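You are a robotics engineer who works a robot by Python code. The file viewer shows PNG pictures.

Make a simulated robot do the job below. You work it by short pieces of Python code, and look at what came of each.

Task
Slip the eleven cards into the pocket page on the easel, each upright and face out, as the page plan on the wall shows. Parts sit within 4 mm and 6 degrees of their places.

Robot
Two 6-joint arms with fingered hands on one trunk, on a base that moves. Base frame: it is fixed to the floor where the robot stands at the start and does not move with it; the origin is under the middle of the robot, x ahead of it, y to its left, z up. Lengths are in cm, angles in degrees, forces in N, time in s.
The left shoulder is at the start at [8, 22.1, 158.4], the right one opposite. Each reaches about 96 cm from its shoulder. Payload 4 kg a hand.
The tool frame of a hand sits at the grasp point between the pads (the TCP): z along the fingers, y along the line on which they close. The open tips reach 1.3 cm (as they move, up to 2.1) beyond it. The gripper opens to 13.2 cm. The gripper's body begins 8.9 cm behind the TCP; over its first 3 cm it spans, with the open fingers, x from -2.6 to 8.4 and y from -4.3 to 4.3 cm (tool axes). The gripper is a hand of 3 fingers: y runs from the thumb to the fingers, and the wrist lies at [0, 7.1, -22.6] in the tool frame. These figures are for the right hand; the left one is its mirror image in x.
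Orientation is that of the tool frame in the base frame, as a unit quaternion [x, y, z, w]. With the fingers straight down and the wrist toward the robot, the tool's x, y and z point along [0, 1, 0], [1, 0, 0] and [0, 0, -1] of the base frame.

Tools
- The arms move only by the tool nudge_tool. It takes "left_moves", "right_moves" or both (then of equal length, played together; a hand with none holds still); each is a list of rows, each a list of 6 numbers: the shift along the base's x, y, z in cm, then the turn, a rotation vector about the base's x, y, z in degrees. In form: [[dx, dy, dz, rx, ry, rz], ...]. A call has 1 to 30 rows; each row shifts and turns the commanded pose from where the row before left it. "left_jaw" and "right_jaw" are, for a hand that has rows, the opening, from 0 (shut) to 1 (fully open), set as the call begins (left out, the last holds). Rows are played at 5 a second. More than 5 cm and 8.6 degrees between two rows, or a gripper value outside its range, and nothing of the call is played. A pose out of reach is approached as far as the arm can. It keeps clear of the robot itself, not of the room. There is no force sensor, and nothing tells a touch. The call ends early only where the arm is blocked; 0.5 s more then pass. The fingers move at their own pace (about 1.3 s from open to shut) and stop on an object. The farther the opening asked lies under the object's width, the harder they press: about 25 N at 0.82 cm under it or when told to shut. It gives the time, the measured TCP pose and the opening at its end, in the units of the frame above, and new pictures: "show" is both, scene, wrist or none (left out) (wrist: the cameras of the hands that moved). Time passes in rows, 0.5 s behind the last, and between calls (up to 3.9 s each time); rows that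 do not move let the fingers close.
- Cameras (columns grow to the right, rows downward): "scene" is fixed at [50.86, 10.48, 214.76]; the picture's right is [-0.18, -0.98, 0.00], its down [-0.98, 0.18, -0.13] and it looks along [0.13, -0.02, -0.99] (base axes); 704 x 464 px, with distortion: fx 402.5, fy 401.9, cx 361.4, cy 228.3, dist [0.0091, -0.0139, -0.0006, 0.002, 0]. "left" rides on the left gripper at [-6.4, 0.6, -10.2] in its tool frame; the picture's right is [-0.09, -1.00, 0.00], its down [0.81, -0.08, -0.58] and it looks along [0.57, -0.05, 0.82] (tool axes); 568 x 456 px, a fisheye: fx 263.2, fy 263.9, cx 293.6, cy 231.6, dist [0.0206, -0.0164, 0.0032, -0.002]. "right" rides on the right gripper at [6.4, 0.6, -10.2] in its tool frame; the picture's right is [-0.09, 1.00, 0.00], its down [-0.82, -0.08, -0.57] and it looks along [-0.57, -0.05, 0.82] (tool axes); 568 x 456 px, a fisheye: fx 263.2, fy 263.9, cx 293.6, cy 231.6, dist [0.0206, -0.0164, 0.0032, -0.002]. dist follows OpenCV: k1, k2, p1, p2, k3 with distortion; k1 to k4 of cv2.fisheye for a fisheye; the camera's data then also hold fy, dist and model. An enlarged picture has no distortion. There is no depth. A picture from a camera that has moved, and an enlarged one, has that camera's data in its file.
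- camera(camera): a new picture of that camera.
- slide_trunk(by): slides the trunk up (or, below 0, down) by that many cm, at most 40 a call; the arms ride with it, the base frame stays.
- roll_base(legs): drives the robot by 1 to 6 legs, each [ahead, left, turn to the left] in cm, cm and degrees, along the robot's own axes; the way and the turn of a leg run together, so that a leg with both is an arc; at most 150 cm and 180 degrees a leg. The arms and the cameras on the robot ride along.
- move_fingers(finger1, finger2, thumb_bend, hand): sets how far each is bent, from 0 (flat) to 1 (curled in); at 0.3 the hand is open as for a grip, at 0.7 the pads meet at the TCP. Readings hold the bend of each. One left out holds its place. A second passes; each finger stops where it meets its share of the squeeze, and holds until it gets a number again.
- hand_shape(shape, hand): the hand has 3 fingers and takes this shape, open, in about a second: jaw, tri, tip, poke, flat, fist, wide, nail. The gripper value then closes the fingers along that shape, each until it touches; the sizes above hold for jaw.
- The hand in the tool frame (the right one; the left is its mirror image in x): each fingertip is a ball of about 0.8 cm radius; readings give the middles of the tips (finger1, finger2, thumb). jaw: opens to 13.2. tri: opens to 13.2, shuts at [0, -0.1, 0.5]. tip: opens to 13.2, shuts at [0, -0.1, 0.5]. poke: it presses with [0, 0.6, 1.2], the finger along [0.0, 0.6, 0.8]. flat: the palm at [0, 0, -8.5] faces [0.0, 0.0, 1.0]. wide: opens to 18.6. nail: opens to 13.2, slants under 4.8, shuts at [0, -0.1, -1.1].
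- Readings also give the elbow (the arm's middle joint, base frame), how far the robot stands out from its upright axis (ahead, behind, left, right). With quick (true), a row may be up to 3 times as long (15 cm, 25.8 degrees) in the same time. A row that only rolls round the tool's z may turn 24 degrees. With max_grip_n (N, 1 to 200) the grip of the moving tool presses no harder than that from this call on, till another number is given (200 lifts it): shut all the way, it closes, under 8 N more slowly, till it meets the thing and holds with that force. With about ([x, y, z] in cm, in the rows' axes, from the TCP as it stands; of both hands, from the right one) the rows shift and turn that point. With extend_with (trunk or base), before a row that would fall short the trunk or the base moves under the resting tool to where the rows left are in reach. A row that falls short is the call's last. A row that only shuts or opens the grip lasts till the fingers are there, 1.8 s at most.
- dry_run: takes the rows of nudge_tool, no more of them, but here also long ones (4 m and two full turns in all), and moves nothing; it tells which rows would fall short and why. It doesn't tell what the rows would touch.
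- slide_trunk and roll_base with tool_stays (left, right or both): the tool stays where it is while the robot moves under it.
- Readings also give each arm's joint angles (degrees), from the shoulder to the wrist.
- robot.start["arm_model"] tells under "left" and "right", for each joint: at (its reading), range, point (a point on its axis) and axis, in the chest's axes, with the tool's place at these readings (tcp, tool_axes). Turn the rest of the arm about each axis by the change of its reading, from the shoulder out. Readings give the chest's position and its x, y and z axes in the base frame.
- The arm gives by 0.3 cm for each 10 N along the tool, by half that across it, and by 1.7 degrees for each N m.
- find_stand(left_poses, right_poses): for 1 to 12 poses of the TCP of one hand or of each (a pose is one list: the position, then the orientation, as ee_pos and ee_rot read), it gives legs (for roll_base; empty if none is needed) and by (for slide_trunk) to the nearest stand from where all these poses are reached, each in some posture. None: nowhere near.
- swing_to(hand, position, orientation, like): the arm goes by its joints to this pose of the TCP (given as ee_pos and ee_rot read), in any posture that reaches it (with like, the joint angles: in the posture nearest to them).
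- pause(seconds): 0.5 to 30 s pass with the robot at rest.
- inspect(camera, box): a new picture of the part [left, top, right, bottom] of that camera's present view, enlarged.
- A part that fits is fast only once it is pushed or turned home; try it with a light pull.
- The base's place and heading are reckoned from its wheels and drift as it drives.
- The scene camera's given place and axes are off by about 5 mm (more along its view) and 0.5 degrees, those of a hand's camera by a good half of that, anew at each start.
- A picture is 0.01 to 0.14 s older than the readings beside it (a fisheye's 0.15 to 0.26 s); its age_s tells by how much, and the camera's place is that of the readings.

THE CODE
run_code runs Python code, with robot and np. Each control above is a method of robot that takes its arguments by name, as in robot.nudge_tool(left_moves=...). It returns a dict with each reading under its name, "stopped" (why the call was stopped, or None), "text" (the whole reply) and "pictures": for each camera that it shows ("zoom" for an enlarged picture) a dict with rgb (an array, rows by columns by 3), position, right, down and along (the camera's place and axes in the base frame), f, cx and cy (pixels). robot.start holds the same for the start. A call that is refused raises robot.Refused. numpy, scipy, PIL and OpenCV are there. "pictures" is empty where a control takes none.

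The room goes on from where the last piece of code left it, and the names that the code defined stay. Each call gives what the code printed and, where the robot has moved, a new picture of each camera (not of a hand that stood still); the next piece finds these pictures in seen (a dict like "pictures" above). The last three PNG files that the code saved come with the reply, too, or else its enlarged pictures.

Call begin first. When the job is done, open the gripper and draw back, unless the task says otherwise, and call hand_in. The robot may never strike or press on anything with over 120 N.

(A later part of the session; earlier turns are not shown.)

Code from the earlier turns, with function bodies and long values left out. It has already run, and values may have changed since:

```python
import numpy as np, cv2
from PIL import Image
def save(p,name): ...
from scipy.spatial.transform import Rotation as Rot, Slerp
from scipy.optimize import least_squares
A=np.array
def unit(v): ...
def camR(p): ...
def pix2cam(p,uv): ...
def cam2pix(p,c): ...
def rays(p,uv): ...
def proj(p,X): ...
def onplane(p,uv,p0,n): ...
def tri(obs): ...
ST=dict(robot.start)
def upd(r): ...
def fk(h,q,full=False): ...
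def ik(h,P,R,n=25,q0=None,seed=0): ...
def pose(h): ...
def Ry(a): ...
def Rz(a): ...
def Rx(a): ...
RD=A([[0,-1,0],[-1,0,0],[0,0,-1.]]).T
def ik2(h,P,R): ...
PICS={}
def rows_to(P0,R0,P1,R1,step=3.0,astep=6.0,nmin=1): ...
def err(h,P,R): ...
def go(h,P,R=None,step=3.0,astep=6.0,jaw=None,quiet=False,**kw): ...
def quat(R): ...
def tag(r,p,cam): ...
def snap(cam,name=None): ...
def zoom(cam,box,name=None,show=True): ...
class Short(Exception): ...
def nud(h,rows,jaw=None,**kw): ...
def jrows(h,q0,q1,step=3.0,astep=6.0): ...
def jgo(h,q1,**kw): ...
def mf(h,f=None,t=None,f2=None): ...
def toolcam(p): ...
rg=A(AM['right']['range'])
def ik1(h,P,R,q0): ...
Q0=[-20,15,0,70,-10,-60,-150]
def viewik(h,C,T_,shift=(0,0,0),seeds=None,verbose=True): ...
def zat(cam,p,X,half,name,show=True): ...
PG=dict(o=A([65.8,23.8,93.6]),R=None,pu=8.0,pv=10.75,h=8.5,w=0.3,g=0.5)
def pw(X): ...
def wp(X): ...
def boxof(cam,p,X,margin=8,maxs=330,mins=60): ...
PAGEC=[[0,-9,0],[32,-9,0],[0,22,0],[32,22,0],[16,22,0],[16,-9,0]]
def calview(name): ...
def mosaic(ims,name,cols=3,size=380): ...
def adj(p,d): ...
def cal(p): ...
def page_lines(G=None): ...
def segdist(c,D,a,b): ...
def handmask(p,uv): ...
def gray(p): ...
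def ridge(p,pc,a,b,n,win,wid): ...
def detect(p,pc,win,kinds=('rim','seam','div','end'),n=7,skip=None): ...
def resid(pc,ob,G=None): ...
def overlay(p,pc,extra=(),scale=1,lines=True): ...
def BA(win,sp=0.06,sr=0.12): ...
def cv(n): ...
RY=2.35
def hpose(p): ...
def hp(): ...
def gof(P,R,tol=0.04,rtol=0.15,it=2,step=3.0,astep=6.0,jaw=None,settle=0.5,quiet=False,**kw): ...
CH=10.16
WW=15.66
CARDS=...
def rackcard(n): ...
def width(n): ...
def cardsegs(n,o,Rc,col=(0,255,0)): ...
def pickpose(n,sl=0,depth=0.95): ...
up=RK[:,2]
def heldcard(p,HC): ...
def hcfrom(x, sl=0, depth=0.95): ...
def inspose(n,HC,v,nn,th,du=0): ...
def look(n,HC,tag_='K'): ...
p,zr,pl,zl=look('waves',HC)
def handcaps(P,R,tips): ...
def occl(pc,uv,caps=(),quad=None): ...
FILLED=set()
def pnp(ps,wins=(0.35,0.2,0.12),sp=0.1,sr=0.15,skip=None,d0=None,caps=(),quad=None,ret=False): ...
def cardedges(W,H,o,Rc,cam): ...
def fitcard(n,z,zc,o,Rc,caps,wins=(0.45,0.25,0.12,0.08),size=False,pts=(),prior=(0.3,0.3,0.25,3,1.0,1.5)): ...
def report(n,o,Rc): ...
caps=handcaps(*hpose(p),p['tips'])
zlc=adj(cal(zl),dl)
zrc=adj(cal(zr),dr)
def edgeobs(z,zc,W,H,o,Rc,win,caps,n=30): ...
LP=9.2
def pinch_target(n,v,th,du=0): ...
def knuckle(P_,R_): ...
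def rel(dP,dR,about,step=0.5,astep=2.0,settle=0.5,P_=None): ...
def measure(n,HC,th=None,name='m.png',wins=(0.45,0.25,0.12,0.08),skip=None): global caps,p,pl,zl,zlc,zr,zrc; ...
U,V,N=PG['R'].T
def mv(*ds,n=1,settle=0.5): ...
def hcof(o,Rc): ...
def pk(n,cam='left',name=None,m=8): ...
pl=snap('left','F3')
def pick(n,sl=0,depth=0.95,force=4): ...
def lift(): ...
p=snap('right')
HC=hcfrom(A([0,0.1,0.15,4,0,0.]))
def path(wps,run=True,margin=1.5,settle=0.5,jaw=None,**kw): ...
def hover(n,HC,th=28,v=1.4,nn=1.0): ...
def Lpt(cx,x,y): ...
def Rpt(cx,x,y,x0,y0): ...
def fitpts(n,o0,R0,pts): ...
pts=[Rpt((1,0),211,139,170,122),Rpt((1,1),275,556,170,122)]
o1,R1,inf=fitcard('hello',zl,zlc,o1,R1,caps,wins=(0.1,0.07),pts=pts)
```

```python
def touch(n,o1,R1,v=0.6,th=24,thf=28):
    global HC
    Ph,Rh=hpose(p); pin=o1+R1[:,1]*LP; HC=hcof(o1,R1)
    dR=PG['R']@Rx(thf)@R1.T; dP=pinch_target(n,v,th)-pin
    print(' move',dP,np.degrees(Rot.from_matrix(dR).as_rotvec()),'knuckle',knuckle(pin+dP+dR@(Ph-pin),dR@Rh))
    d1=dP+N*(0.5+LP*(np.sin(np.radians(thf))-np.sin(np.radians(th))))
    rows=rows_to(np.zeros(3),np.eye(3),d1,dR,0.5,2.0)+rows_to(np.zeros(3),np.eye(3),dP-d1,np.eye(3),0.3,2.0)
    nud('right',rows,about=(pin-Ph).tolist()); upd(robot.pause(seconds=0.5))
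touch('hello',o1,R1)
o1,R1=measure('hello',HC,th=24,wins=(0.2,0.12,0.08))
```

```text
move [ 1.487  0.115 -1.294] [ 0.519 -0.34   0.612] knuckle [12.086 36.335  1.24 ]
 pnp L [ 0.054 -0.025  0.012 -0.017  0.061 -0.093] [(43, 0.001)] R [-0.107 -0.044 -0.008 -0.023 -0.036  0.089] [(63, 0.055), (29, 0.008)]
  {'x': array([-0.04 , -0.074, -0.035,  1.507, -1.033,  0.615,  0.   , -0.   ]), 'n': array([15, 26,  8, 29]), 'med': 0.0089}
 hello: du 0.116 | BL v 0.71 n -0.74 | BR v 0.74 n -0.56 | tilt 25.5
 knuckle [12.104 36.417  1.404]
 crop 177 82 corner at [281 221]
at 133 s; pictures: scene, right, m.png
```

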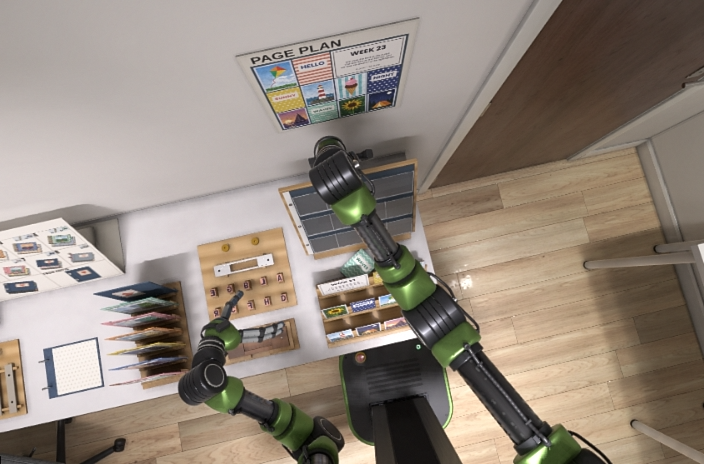

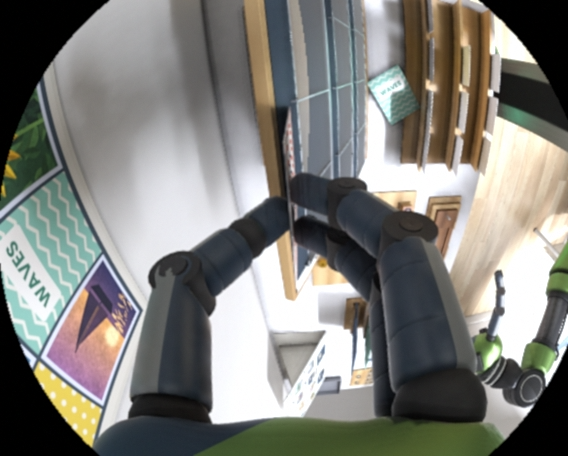

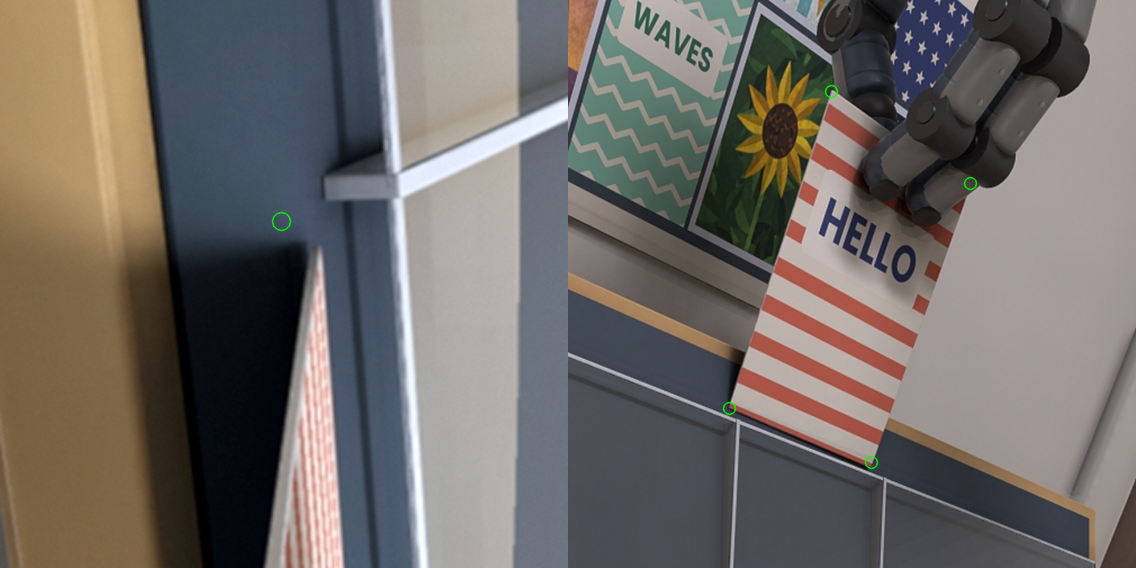

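```python
o0,R0=heldcard(p,HC); pin=o0+R0[:,1]*LP; R0=R0@Rx(-4); o0=pin-R0[:,1]*LP
pts=[Rpt((1,0),318,247,177,82)]
o1,R1=fitpts('hello',o0,R0,pts+[Lpt((-1,0),730,408),Lpt((1,0),872,466),Lpt((-1,1),832,90)]); report('hello',o1,R1)
o1,R1,inf=fitcard('hello',zl,zlc,o1,R1,caps,wins=(0.1,0.07),pts=pts); print(inf); report('hello',o1,R1)
print(wp(onplane(zrc,[Rpt((1,0),325,187,177,82)[2],Rpt((1,0),390,186,177,82)[2]],pw([0,2*PG['pv']+0.06,0])[0],V)))
print(wp(onplane(zlc,[Lpt(0,730,408)[2],Lpt(0,872,466)[2]],pw([0,0,-0.47])[0],N))-A([1.5*PG['pu'],2*PG['pv'],0]))
im=overlay(zl,zlc,cardsegs('hello',o1,R1),scale=3)[::-1,::-1]; Image.fromarray(im[1100:1550,380:1080]).save('a.png')
```

```text
x [-0.066 -0.133 -0.004 -0.081 -0.69  -0.42 ] res cm [ 0.007 -0.004 -0.008  0.002  0.014  0.012  0.    -0.009]
 hello: du -0.078 | BL v 0.60 n -0.47 | BR v 0.53 n -0.40 | tilt 24.0
{'x': array([ 0.044, -0.029, -0.046, -0.019, -0.196, -0.534,  0.002,  0.007]), 'n': array([30, 25,  9, 30]), 'med': 0.003}
 hello: du -0.120 | BL v 0.63 n -0.52 | BR v 0.48 n -0.45 | tilt 24.0
[[16.091 21.697 -0.534]
 [16.084 21.697 -0.034]]
[[-3.909  0.589 -0.47 ]
 [ 3.856  0.559 -0.47 ]]
at 133 s; pictures: a.png
```

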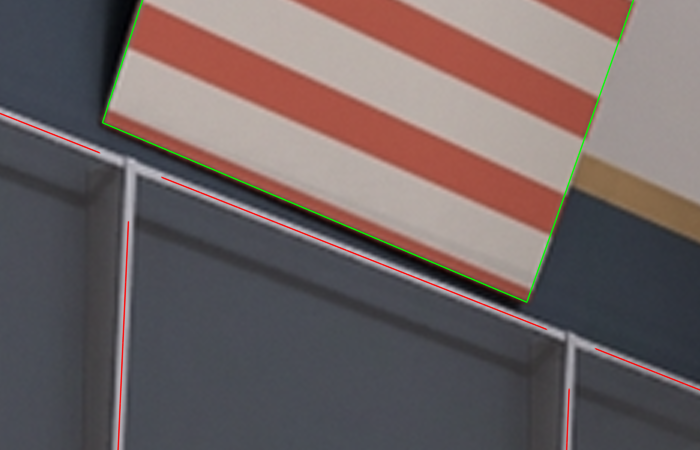

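```python
def dsafe(th): return 0.31/np.tan(np.radians(th))-0.06
def sink(n,pin,ths,first=None):
    # pin: present pinch point; ths: list of card angles to pass, edge at its safe depth
    rows=[]; cur=pin.copy()
    for th in ths:
        t=pinch_target(n,-dsafe(th),th); rows+=rows_to(cur,np.eye(3),t,np.eye(3),0.25,2); cur=t
    nud('right',rows); upd(robot.pause(seconds=0.5)); return cur
Ph,Rh=hpose(p); dR=Rot.from_rotvec(R1[:,2]*np.radians(0.7)).as_matrix()
nud('right',rows_to(np.zeros(3),np.eye(3),0.09*U,dR,0.1,0.5),about=(o1-Ph).tolist()); upd(robot.pause(seconds=0.5))
HC=hcof(o1,R1); o_,R_=heldcard(snap('right'),HC); report('hello',o_,R_)
pin=o1+0.09*U+dR@R1[:,1]*LP; print(wp(pin),wp(pinch_target('hello',0.6,24)))
pin=sink('hello',pin,[24,20,17,14])
o1,R1=measure('hello',HC,th=14,wins=(0.2,0.12,0.08)); print(ST['right_fingertips'])
```

```text
hello: du -0.117 | BL v 0.42 n -0.56 | BR v 0.34 n -0.46 | tilt 23.8
[[12.035 30.593  3.259]] [[12.052 30.642  3.222]]
 pnp L [ 0.064 -0.018  0.004 -0.023  0.068 -0.088] [(37, 0.001)] R [-0.116 -0.096 -0.045  0.039 -0.037  0.068] [(57, 0.045), (21, 0.008)]
  {'x': array([ 0.044,  0.015, -0.033, -0.572,  0.448, -0.177,  0.   , -0.   ]), 'n': array([28, 26, 10, 26]), 'med': 0.0047}
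 hello: du -0.142 | BL v -1.16 n -0.47 | BR v -1.26 n -0.43 | tilt 13.4
 knuckle [11.981 35.179 -0.155]
 crop 261 86 corner at [282 221]
[[1.12, 0.7, 0.65], [-1.16, 0.58, 0.55], [0.04, -0.86, 0.48]]
at 138 s; pictures: scene, right, m.png
```

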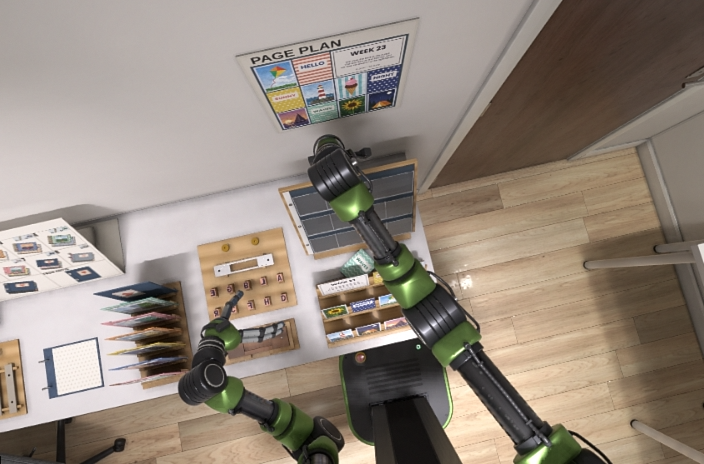

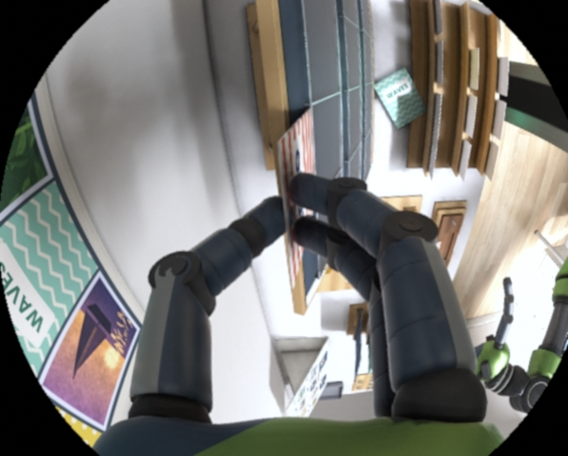

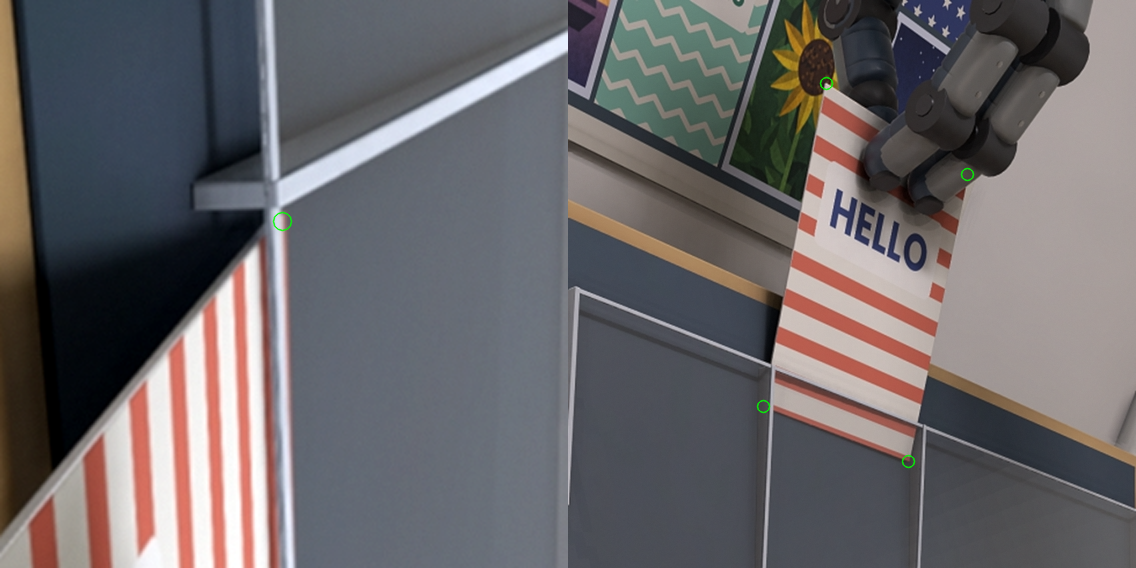

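```python
def pivot_path(n,o1,R1,steps,du=0.0):
    # steps: (card angle, edge v, hand turn toward the page so far); rows about the pinch point
    Ph,Rh=hpose(p); pin=o1+R1[:,1]*LP; rows=[]; cur=pin.copy(); Rc=np.eye(3)
    for th,v,tn in steps:
        t=pinch_target(n,v,th,du); Rn=Rot.from_rotvec(-U*np.radians(tn)).as_matrix()
        rows+=rows_to(cur,Rc,t,Rn,0.25,1.5); cur=t; Rc=Rn
    q,ok=ik1('right',cur+Rc@(Ph-pin),Rc@Rh,ST['right_joint angles']); print(' end q',np.round(q),ok,'knuckle',knuckle(cur+Rc@(Ph-pin),Rc@Rh),'rows',len(rows)); assert ok
    assert len(rows)<=30
    nud('right',rows,about=(pin-Ph).tolist()); upd(robot.pause(seconds=0.5))
HC=hcof(o1,R1)
pivot_path('hello',o1,R1,[(10,-1.5,2),(7,-2.2,4),(5,-3.0,6),(3.5,-4.0,7)])
o1,R1=measure('hello',HC,th=3.5,wins=(0.2,0.12,0.08)); print(ST['right_fingertips'])
```

```text
end q [ -26.   70.    0.   34.  -12.  -74. -157.] True knuckle [12.018 32.353 -2.49 ] rows 16
 pnp L [ 0.068  0.02   0.066  0.016  0.049 -0.096] [(54, 0.004)] R [-0.054 -0.045  0.044  0.026 -0.054  0.072] [(35, 0.08), (96, 0.01)]
  {'x': array([-0.019,  0.159, -0.003, -0.312,  0.115,  0.226,  0.   , -0.   ]), 'n': array([29, 26, 10, 17]), 'med': 0.005}
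 hello: du -0.016 | BL v -3.95 n -0.52 | BR v -4.00 n -0.51 | tilt 3.2
 knuckle [12.06  32.22  -2.538]
 crop 167 89 corner at [281 221]
[[1.12, 0.7, 0.65], [-1.16, 0.58, 0.55], [0.04, -0.86, 0.48]]
at 142 s; pictures: scene, right, m.png
```

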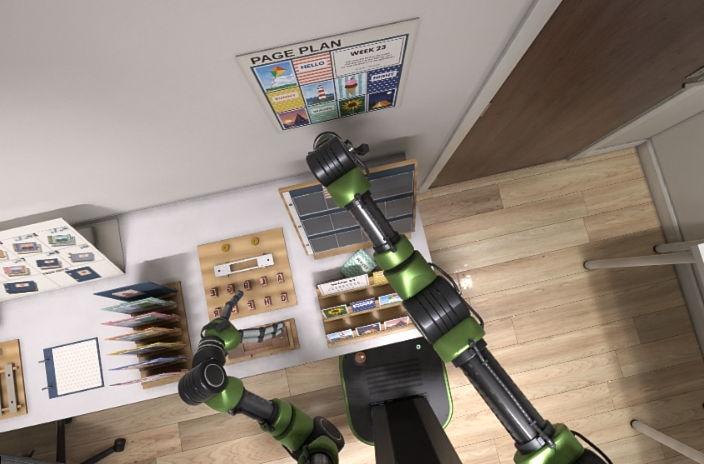

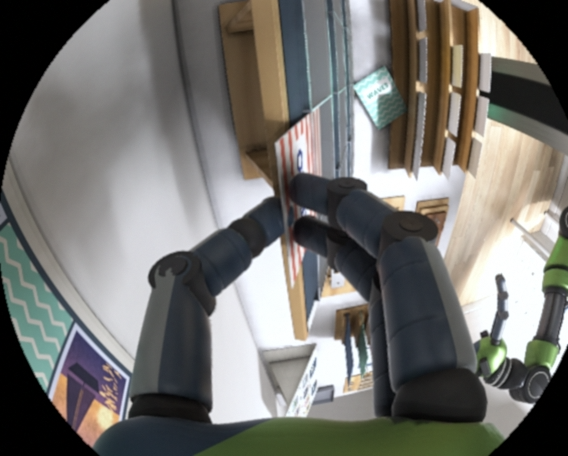

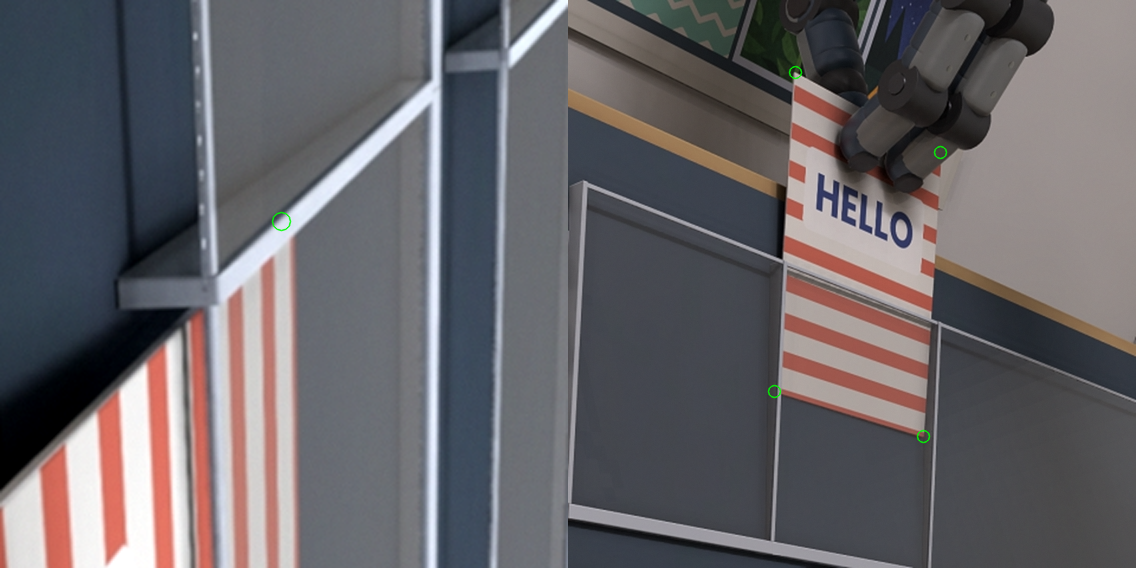

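```python
za=pk('hello')
nud('right',[[0]*6]*5,jaw=0.0,max_grip_n=1); upd(robot.pause(seconds=1.0)); print(ST['right_fingertips'],ST['right_bend'],ST['right_gripper_width'])
zb=pk('hello')
t0=ST['clock']; nud('right',[[0]*6],jaw=0.07); print(ST['clock']-t0,ST['right_fingertips'],ST['right_bend'],ST['right_gripper_width'])
zc=pk('hello')
upd(robot.pause(seconds=1.0)); print(ST['right_fingertips'],ST['right_bend'],ST['right_gripper_width'])
zd=pk('hello')
mosaic([z['rgb'][::-1,::-1] for z in(za,zb,zc,zd)],'m.png',cols=2,size=500)
```

```text
[[1.19, 0.75, 0.54], [-1.16, 0.58, 0.55], [0.04, -0.95, 0.38]] [0.7, 0.7, 0.7] 0.0
1.1999999999999886 [[1.2, 1.19, 0.56], [-1.22, 1.29, 0.56], [-0.01, -1.4, 0.47]] [0.67, 0.67, 0.68] 0.75
[[1.2, 1.19, 0.56], [-1.22, 1.29, 0.56], [-0.01, -1.4, 0.47]] [0.67, 0.67, 0.68] 0.75
at 146 s; pictures: scene, right, m.png
```

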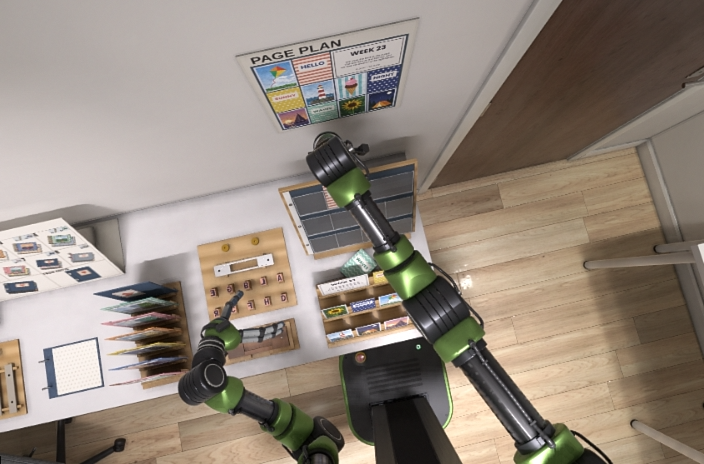

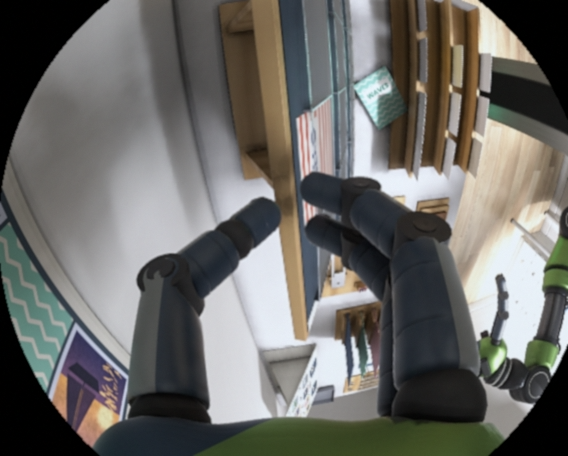

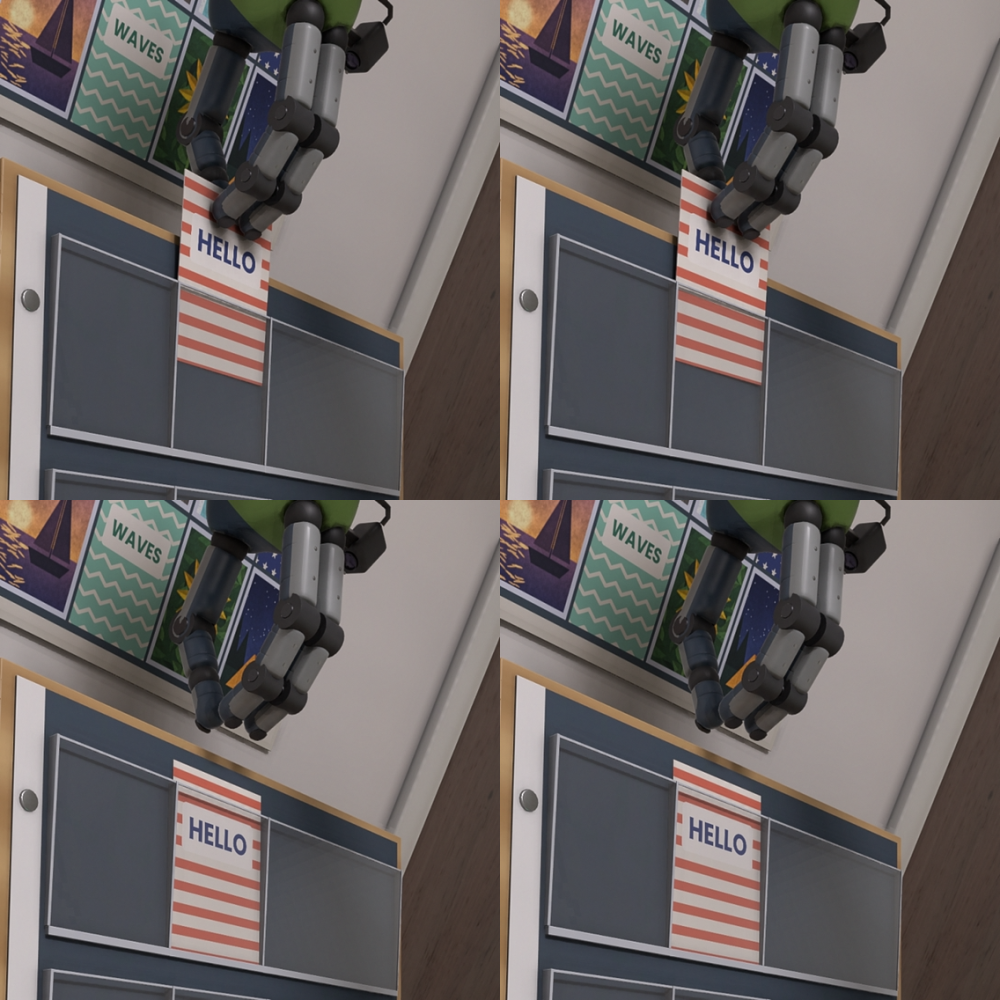

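```python
FILLED.add((2,1))
def skipf(kind,j,i):
    if kind in('rim','seam'): return (j,i) in FILLED
    return (j,i) in FILLED or (j,i-1) in FILLED
def retreat(d=6):
    P_,R_=hp(); ax=-R_[:,2]; Rm=Rz(RY)@Ry(-5)@RD
    path([(P_+ax*1.5+N*1.0,R_,1.0),(P_+ax*1.5+N*d,R_)],settle=0.5)
def topick(n,sl=0,depth=0.95):
    P,R=pickpose(n,sl,depth); p0,r0=hp()
    mid=A([min(p0[0],60),(p0[1]+P[1])/2,min(p0[2],108)]); 
    path([(mid,Rz(RY)@Rx(sl)@RD),(P+up*7,R)],jaw=0.15)
def measure(n,HC,th=None,name='m.png',wins=(0.2,0.12,0.08),fit=True):
    global p,zr,pl,zl,zrc,zlc,caps,crop,o0,R0
    p,zr,pl,zl=look(n,HC); o,Rc=heldcard(p,HC)
    zw=zoom('left',boxof('left',cal(pl),pw(PAGEC),margin=6),'KLw',show=False)
    if th is not None:
        pin=o+Rc[:,1]*LP; M=PG['R'].T@Rc; Rc=Rc@Rx(th-np.degrees(np.arctan2(M[2,1],M[1,1]))); o=pin-Rc[:,1]*LP
    o0,R0=o,Rc
    caps=handcaps(*hpose(p),p['tips']); quad=A([s[0] for s in cardsegs(n,o,Rc)])
    dl,i2=pnp([zl,zw],caps=caps,quad=quad,skip=skipf); dr,i1=pnp([p,zr],quad=quad,skip=skipf); print(' pnp L',dl,i2,'R',dr,i1)
    zlc=adj(cal(zl),dl); zrc=adj(cal(zr),dr)
    o1,R1,inf=fitcard(n,zl,zlc,o,Rc,caps,wins=wins,prior=(0.15,0.2,0.12,2,0.8,1.0)); print(' ',inf); report(n,o1,R1); print(' knuckle',knuckle(*hpose(p)))
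    cr=proj(zrc,o1+R1[:,0]*width(n)/2)[0]; x0,y0=np.clip(cr-[140,110],0,284).astype(int); crop=(x0,y0)
    e_=zr['rgb'][y0:y0+284,x0:x0+284].astype(float); lo,hi=np.percentile(e_,[1,99.5]); e_=np.clip((e_-lo)*255/(hi-lo),0,255).astype(np.uint8)
    e_=cv2.resize(e_,None,fx=2,fy=2,interpolation=cv2.INTER_CUBIC); c=((cr-[x0,y0]+.5)*2-.5).astype(int); cv2.circle(e_,(int(c[0]),int(c[1])),12,(0,255,0),1,cv2.LINE_AA)
    print(' corner at',c)
    _,_,j,i=CARDS[n]; ud=(i+.5)*PG['pu']+(PG['pu'] if n=='week' else PG['pu']/2)
    for nn in(-0.535,-0.03):
        c=((proj(zrc,pw([ud,j*PG['pv']+0.06,nn]))[0]-[x0,y0]+.5)*2-.5); cv2.drawMarker(e_,(int(round(c[0])),int(round(c[1]))),(255,0,0),cv2.MARKER_CROSS,9,1)
    im=zl['rgb'].copy()
    for s in cardsegs(n,o1,R1):
        c=proj(zlc,s[0])[0]; cv2.circle(im,(int(round(c[0])),int(round(c[1]))),6,(0,255,0),1,cv2.LINE_AA)
    mosaic([e_,im[::-1,::-1]],name,cols=2,size=568)
    return o1,R1
retreat(); topick('week'); pick('week'); lift()
HC=hcfrom(A([0,0.1,0.12,3.8,0,0.]))
hover('week',HC)
o1,R1=measure('week',HC)
```

```text
at [52.096 16.413 90.608] err [ 0.029  0.015 -0.005] [-0.192 -0.177 -0.204] q [-38.8, 27.4, 0.0, 68.1, -12.4, -79.4, -142.7] w 1.72
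[[1.21, 0.62, 0.48], [-1.19, 0.55, 0.59], [0.07, -0.82, 0.43]] [0.71, 0.71, 0.7]
 margin 3.0 q [-17.4, 54.1, 0.0, 77.1, -9.2, -92.9, -168.7] err [ 0.039  0.053 -0.102]
 pnp L [ 0.114  0.005  0.071 -0.021  0.022 -0.085] [(20, 0.009), (291, 0.005)] R [ 0.015 -0.095 -0.053  0.052 -0.074  0.014] [(60, 0.067), (133, 0.014)]
  {'x': array([ 0.006,  0.002, -0.078, -0.008, -1.25 ,  0.172, -0.   , -0.   ]), 'n': array([27, 10, 10, 14]), 'med': 0.0118}
 week: du -0.060 | BL v 1.44 n 0.73 | BR v 1.27 n 1.01 | tilt 27.9
 knuckle [24.066 36.879  3.208]
 corner at [280 220]
at 168 s; pictures: scene, right, m.png
```

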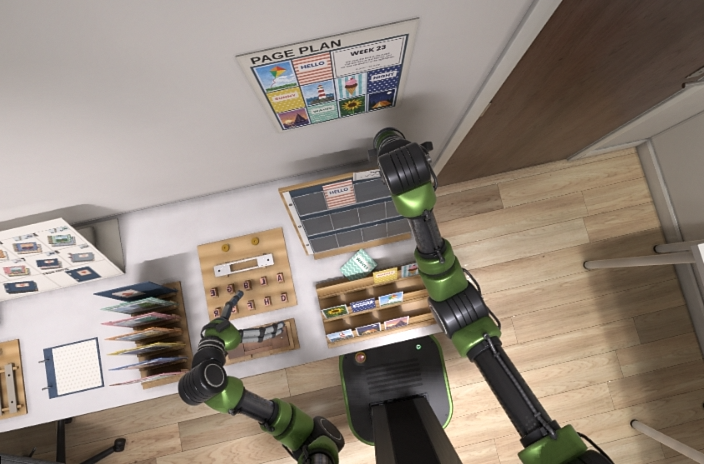

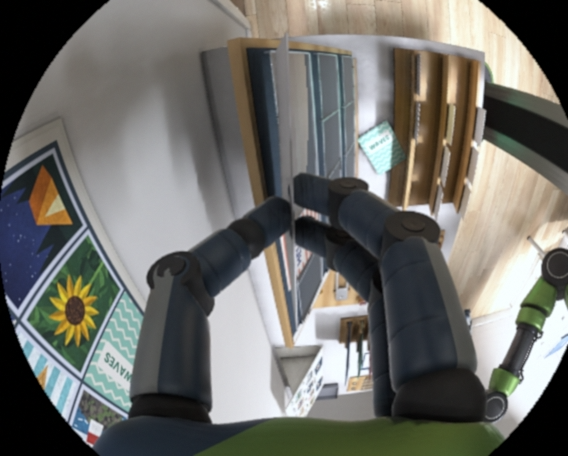

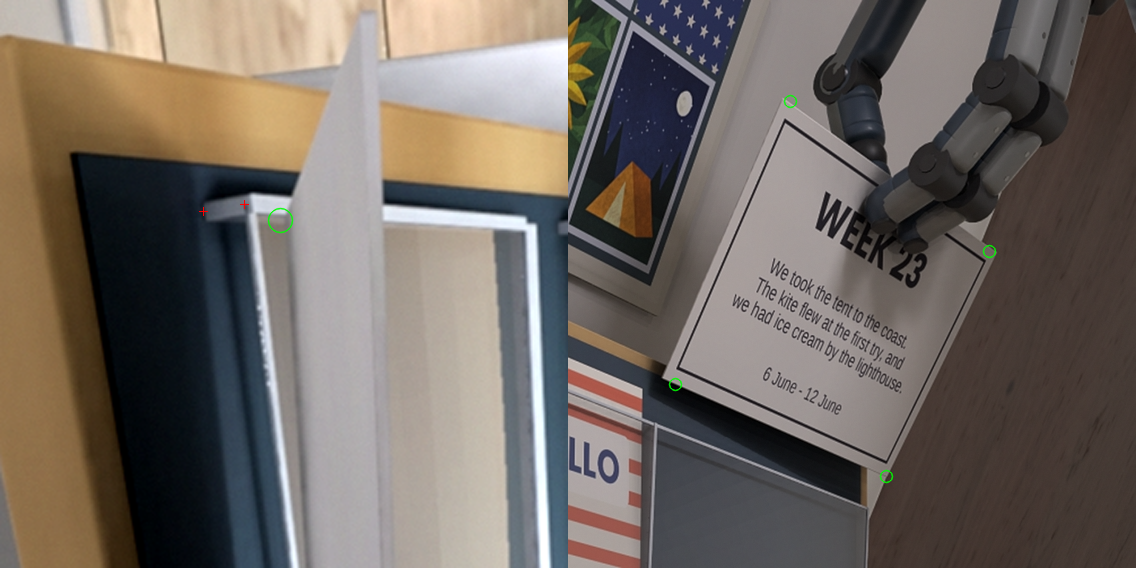

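```python
def fitpts(n,o0,R0,pts,prior=(0.3,0.3,0.25,5,3.0,2),size=False):
    def un(x):
        Rr=R0@Rot.from_rotvec(np.radians(x[3:6])).as_matrix(); pin=o0+R0@(A([0,9.2,0])+x[:3]); return pin-Rr[:,1]*9.2,Rr
    def f(x):
        o,Rc=un(x); r=[x[:6]/A(prior),x[6:]/(0.3 if size else 0.001)]
        for pc,cx,uv in pts:
            X=o+Rc@A([cx[0]*(width(n)+x[6])/2,cx[1]*CH,0]); r.append((proj(pc,X)[0]-uv)/pc['f']*((X-pc['position'])@pc['along'])/(0.02 if pc['cam']=='right' else 0.04))
        return np.concatenate(r)
    s=least_squares(f,np.zeros(7)); print(' x',s.x,'res sig',np.round(s.fun[7:],1)); return un(s.x)
pts=[Rpt((1,0),293,200,*crop),Rpt((1,1),368,11,*crop)]
o1,R1=fitpts('week',o0,R0,pts+[Lpt((-1,0),662,377),Lpt((-1,1),786,97),Lpt((1,1),996,256),Lpt((1,0),885,477)],size=True); report('week',o1,R1)
o2,R2,inf=fitcard('week',zl,zlc,o1,R1,caps,wins=(0.12,0.08),pts=pts,size=True); print(inf); report('week',o2,R2)
```

```text
x [-0.216 -0.046  0.172  1.999 -2.318  0.374  0.552] res sig [-2.1  3.9 -0.1 -2.5 -0.6 -3.1  1.8 -0.3 -1.9  1.9 -4.  -1. ]
 week: du -0.244 | BL v 1.49 n 0.51 | BR v 1.22 n 1.06 | tilt 29.9
{'x': array([ 0.14 ,  0.047,  0.065, -0.07 ,  0.353,  0.218,  0.249, -0.068]), 'n': array([19,  0, 19, 25]), 'med': 0.014}
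 week: du -0.072 | BL v 1.44 n 0.63 | BR v 1.27 n 1.13 | tilt 29.8
at 168 s; pictures: none, as the robot has not moved
```

```python
pl=snap('left'); cs=[s[0] for s in cardsegs('week',o2,R2)]
dl=pnp([zl,PICS['KLw']],caps=caps,quad=A(cs),skip=skipf)[0]
ZC=[]; ims=[]
for c in cs:
    z=zat('left',cal(pl),c,20,None); zc=adj(cal(z),dl); ZC.append(zc)
    im=np.clip(z['rgb'].astype(float)*1.4,0,255).astype(np.uint8); q=proj(zc,c)[0]; print(q,z['f']); cv2.circle(im,(int(q[0]),int(q[1])),4,(0,255,0),1)
    ims.append(im)
mosaic(ims,'m.png',cols=2,size=568)
```

```text
[281.66  280.427] 2118.9
[289.11  274.651] 2118.9
[289.853 267.054] 2118.9
[280.789 268.425] 2118.9
at 168 s; pictures: m.png
```

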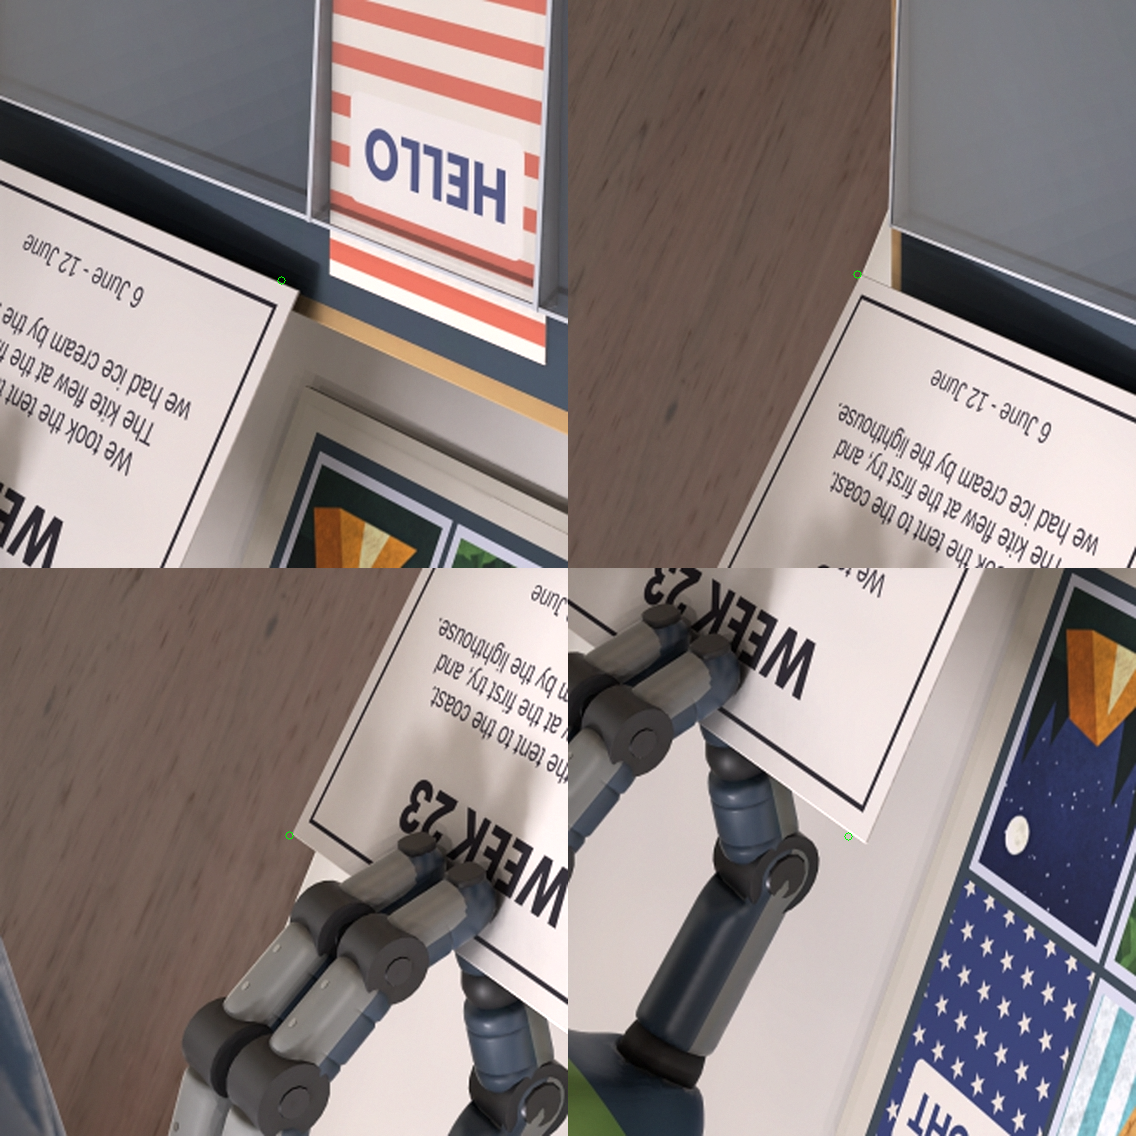

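```python
lp=[(ZC[0],(-1,0),A([298,291.])),(ZC[1],(1,0),A([293,276.])),(ZC[2],(1,1),A([292,266.])),(ZC[3],(-1,1),A([298,275.]))]
for ps,sz in((lp,False),(lp,True),(lp+pts,True),(lp+pts[:1],False)):
    o1,R1=fitpts('week',o0,R0,ps,size=sz,prior=(1,1,1,8,5.0,4)); report('week',o1,R1)
    print((proj(zrc,[o1+R1@A([WW/2,y,0]) for y in(0,CH)])-crop+.5)*2-.5)
print(ST['right_fingertips'])
```

```text
x [ 0.022  0.046 -0.133  2.107 -3.87   0.218  0.   ] res sig [ 0.2  0.2 -0.1 -0.3  0.1  0.3 -0.2 -0.2]
 week: du -0.026 | BL v 1.84 n 0.09 | BR v 1.33 n 1.00 | tilt 30.0
[[277.049 218.088]
 [345.831  13.708]]
 x [ 0.034  0.047 -0.137  2.13  -3.685  0.251  0.066] res sig [ 0.2  0.1 -0.2 -0.1  0.2  0.2 -0.2 -0.1]
 week: du -0.009 | BL v 1.83 n 0.11 | BR v 1.35 n 0.97 | tilt 30.0
[[273.341 216.003]
 [338.931  10.212]]
 x [-0.103  0.021  0.007  1.876 -3.429  0.612  0.284] res sig [ 0.  -2.  -4.  -0.9 -2.2  0.5  0.7 -0.1 -1.9  2.6 -0.6 -1.1]
 week: du -0.090 | BL v 1.66 n 0.27 | BR v 1.30 n 1.12 | tilt 29.7
[[290.308 224.429]
 [366.861  49.416]]
 x [ 0.148  0.066 -0.217  1.279 -4.441  0.131  0.   ] res sig [-1.3  0.2 -4.  -1.6 -0.8 -0.3  1.1 -0.2 -2.1  1.4]
 week: du 0.082 | BL v 1.87 n 0.08 | BR v 1.27 n 1.11 | tilt 29.2
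[[288.552 202.872]
 [337.857 -24.045]]
[[1.21, 0.76, 0.45], [-1.13, 0.46, 0.56], [0.07, -0.82, 0.43]]
at 168 s; pictures: none, as the robot has not moved
```

```python
o1,R1=fitpts('week',o0,R0,lp,prior=(1,1,1,8,5.0,4))
o1=o1+N*0.05
touch('week',o1,R1,v=0.9,th=23,thf=29); upd(robot.pause(seconds=1.0)); print(ST['right_fingertips'],ST['right_joint angles'])
o1,R1=measure('week',HC,th=23)
def corners(n,o,Rc,which=(0,1,2,3),name='c.png',half=20):
    global ZC
    cs=[s[0] for s in cardsegs(n,o,Rc)]; ZC={}; ims=[]
    d=np.r_[camR(cal(zl)).T@(zlc['position']-cal(zl)['position']),np.degrees(Rot.from_matrix(camR(cal(zl)).T@camR(zlc)).as_rotvec())]
    for k in which:
        z=zat('left',cal(pl),cs[k],half,None); zc=adj(cal(z),d); q=proj(zc,cs[k])[0]; x0,y0=np.clip(q-70,0,428).astype(int)
        im=cv2.resize(np.clip(z['rgb'][y0:y0+140,x0:x0+140].astype(float)*1.3,0,255).astype(np.uint8),None,fx=2,fy=2,interpolation=cv2.INTER_CUBIC)
        c=(q-[x0,y0]+.5)*2-.5; cv2.circle(im,(int(round(c[0])),int(round(c[1]))),7,(0,255,0),1,cv2.LINE_AA); ZC[k]=(zc,x0,y0,len(ims)); ims.append(im)
    Image.fromarray(np.hstack(ims)).save(name)
def Cpt(k,x,y):
    zc,x0,y0,m=ZC[k]; return (zc,[(-1,0),(1,0),(1,1),(-1,1)][k],A([x0+(x-280*m+.5)/2-.5,y0+(y+.5)/2-.5]))
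corners('week',o1,R1)
```

```text
x [ 0.022  0.046 -0.133  2.107 -3.87   0.218  0.   ] res sig [ 0.2  0.2 -0.1 -0.3  0.1  0.3 -0.2 -0.2]
 move [ 1.843  0.047 -1.06 ] [-0.314  0.979  3.794] knuckle [23.795 36.656  1.001]
[[1.21, 0.76, 0.45], [-1.13, 0.46, 0.56], [0.07, -0.82, 0.43]] [-16.4, 56.3, 0.0, 70.6, -6.1, -89.2, -171.7]
 pnp L [ 0.114  0.013  0.077 -0.016  0.024 -0.082] [(21, 0.013), (294, 0.006)] R [-0.008 -0.077 -0.005  0.132 -0.035  0.004] [(58, 0.064), (100, 0.011)]
  {'x': array([-0.056, -0.036,  0.001, -0.082,  0.052, -0.107,  0.   , -0.   ]), 'n': array([30, 23, 17, 30]), 'med': 0.002}
 week: du -0.095 | BL v 0.89 n -0.51 | BR v 0.80 n -0.55 | tilt 22.9
 knuckle [23.834 36.64   0.985]
 corner at [280 221]
at 171 s; pictures: scene, right, m.png, c.png
```

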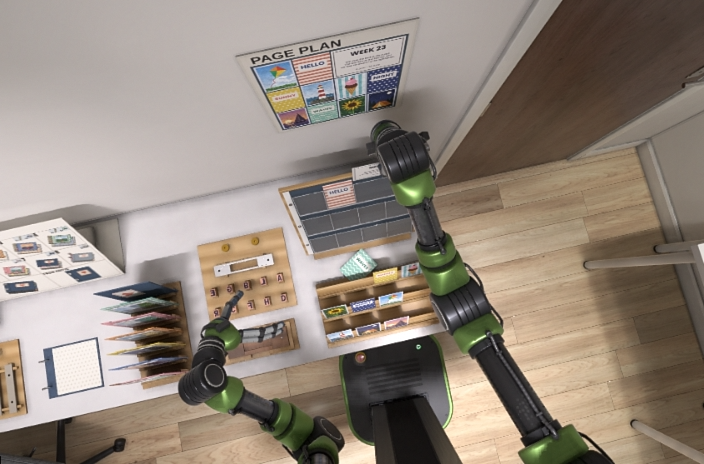

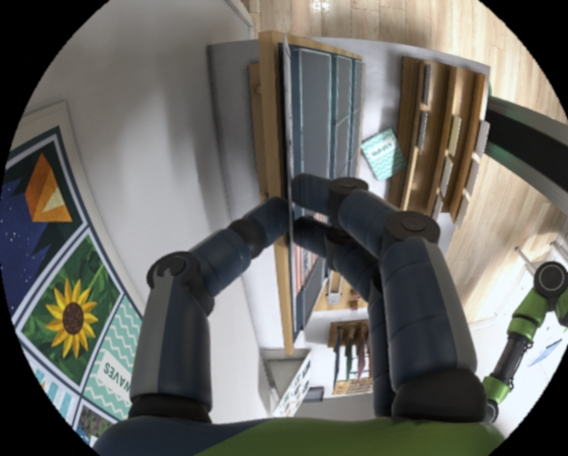

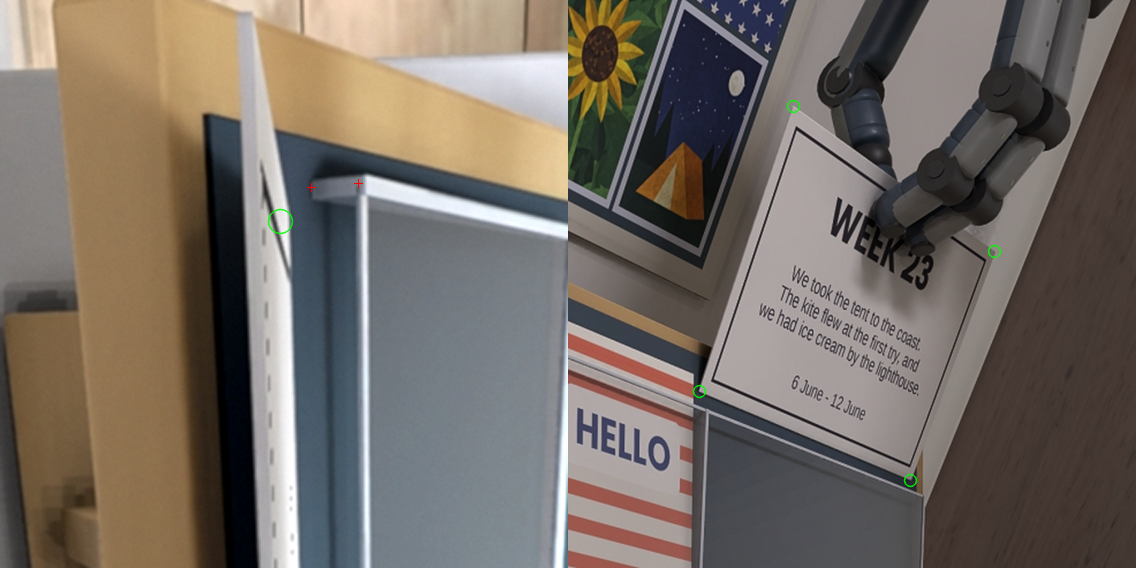

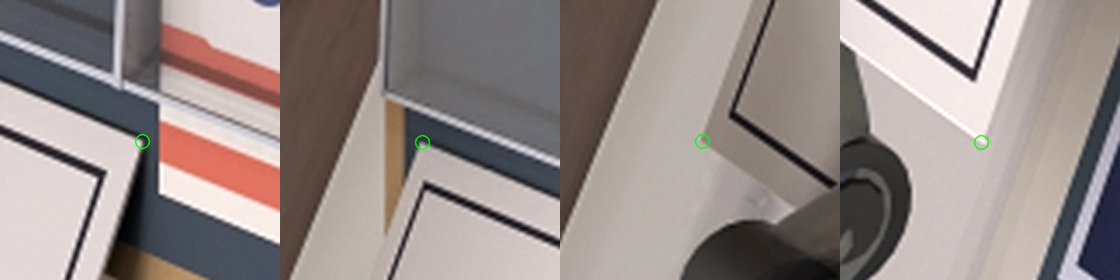

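```python
def pivot_path(n,o1,R1,steps,du=0.0,roll=0.0,yaw=0.0):
    global HC
    Ph,Rh=hpose(p); HC=hcof(o1,R1); pin=o1+R1[:,1]*LP; rows=[]; cur=pin.copy(); Rc=np.eye(3); q=ST['right_joint angles']
    Rf=Rot.from_rotvec(R1[:,2]*np.radians(roll)+R1[:,1]*np.radians(yaw)).as_matrix()
    for th,v,tn in steps:
        t=pinch_target(n,v,th,du); Rn=Rot.from_rotvec(-U*np.radians(tn)).as_matrix()@Rf
        rows+=rows_to(cur,Rc,t,Rn,0.25,1.5); cur=t; Rc=Rn
        q,ok=ik1('right',cur+Rc@(Ph-pin),Rc@Rh,q); assert ok
        if (np.minimum(q-rg[:,0],rg[:,1]-q)[[0,1,3,4,5,6]]<0.3).any(): print(' near limit',q)
    print(' end q',np.round(q),'knuckle',knuckle(cur+Rc@(Ph-pin),Rc@Rh),'rows',len(rows))
    assert len(rows)<=30
    nud('right',rows,about=(pin-Ph).tolist()); upd(robot.pause(seconds=0.5))
pivot_path('week',o1,R1,[(22,0.45,0),(21,-0.3,0),(18,-0.7,0),(15,-0.95,0)],du=-0.02,roll=0.33,yaw=-0.7)
o1,R1=measure('week',HC,th=15); print(ST['right_fingertips'],ST['right_joint angles'])
```

```text
end q [ -17.   56.    0.   67.   -7.  -86. -171.] knuckle [23.877 35.255 -0.214] rows 10
 pnp L [ 0.115 -0.002  0.065 -0.036  0.016 -0.077] [(4, 0.023), (276, 0.005)] R [-0.055 -0.06   0.009  0.061 -0.139 -0.08 ] [(43, 0.064), (112, 0.011)]
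  {'x': array([-0.076,  0.05 , -0.069, -0.131,  0.213, -0.744,  0.   , -0.   ]), 'n': array([29,  1, 13, 27]), 'med': 0.0015}
 week: du -0.135 | BL v -0.88 n -0.49 | BR v -1.05 n -0.44 | tilt 14.9
 knuckle [23.893 35.183 -0.107]
 corner at [281 220]
[[1.21, 0.76, 0.45], [-1.13, 0.46, 0.56], [0.07, -0.82, 0.43]] [-16.6, 55.4, 0.0, 69.1, -7.1, -86.7, -171.3]
at 174 s; pictures: scene, right, m.png
```

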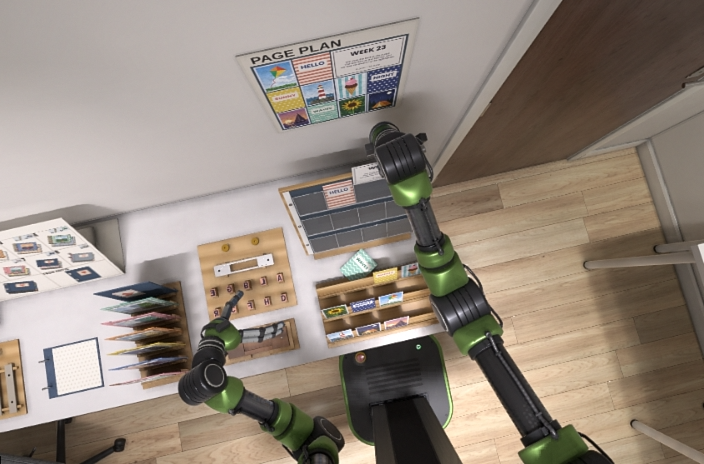

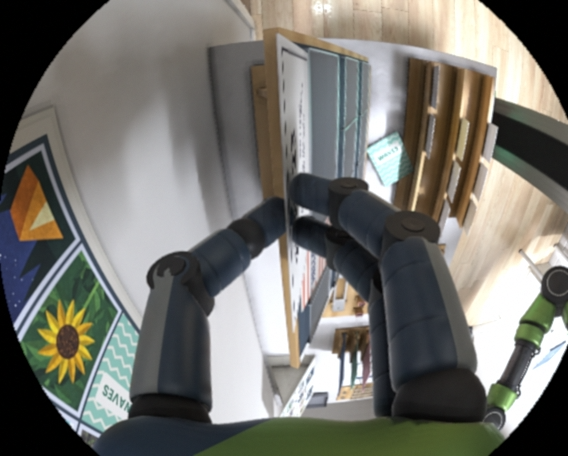

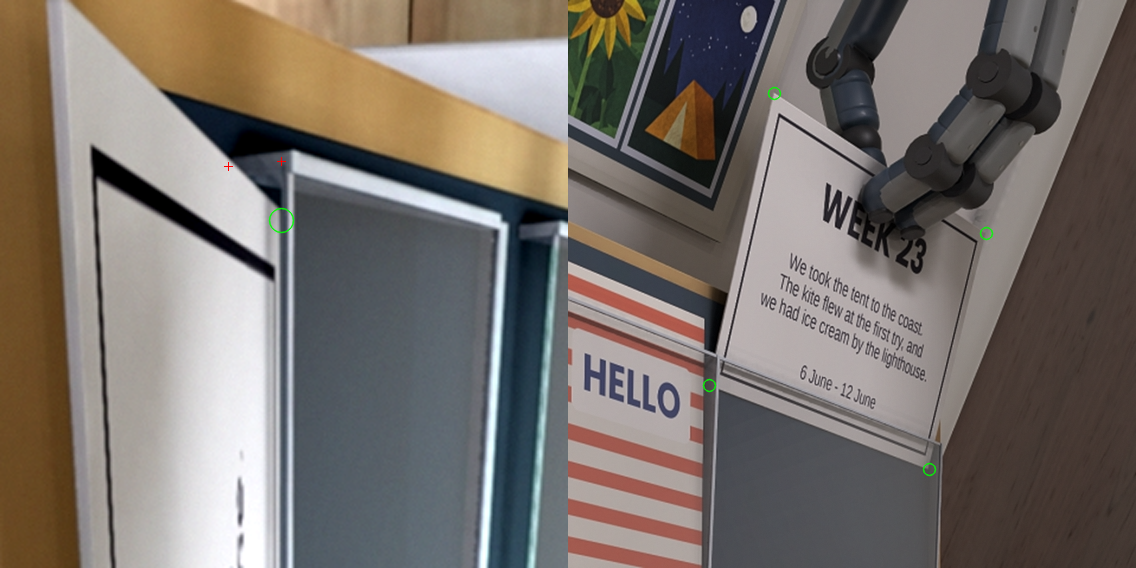

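```python
pivot_path('week',o1,R1,[(12,-1.2,1),(10,-1.5,2),(7,-2.2,4),(5,-3.0,6),(3.5,-4.0,7)],du=0.0,roll=0.5)
o1,R1=measure('week',HC,th=3.5); print(ST['right_fingertips'],ST['right_joint angles'])
```

```text
end q [ -16.   60.    0.   54.   -6.  -84. -171.] knuckle [23.897 32.153 -2.631] rows 18
 pnp L [ 0.119 -0.001  0.067 -0.032  0.018 -0.078] [(14, 0.003), (273, 0.005)] R [-0.121 -0.077  0.068  0.094 -0.024  0.053] [(33, 0.064), (85, 0.012)]
  {'x': array([-0.157, -0.17 ,  0.077, -1.163, -0.198, -0.067,  0.   ,  0.001]), 'n': array([30,  7, 16, 25]), 'med': 0.0042}
 week: du -0.197 | BL v -4.06 n -0.22 | BR v -4.15 n -0.15 | tilt 2.3
 knuckle [23.912 32.223 -2.57 ]
 corner at [282 221]
[[1.21, 0.76, 0.45], [-1.22, 0.62, 0.58], [0.07, -0.82, 0.43]] [-15.9, 59.6, 0.0, 55.8, -5.3, -84.8, -171.1]
at 178 s; pictures: scene, right, m.png
```

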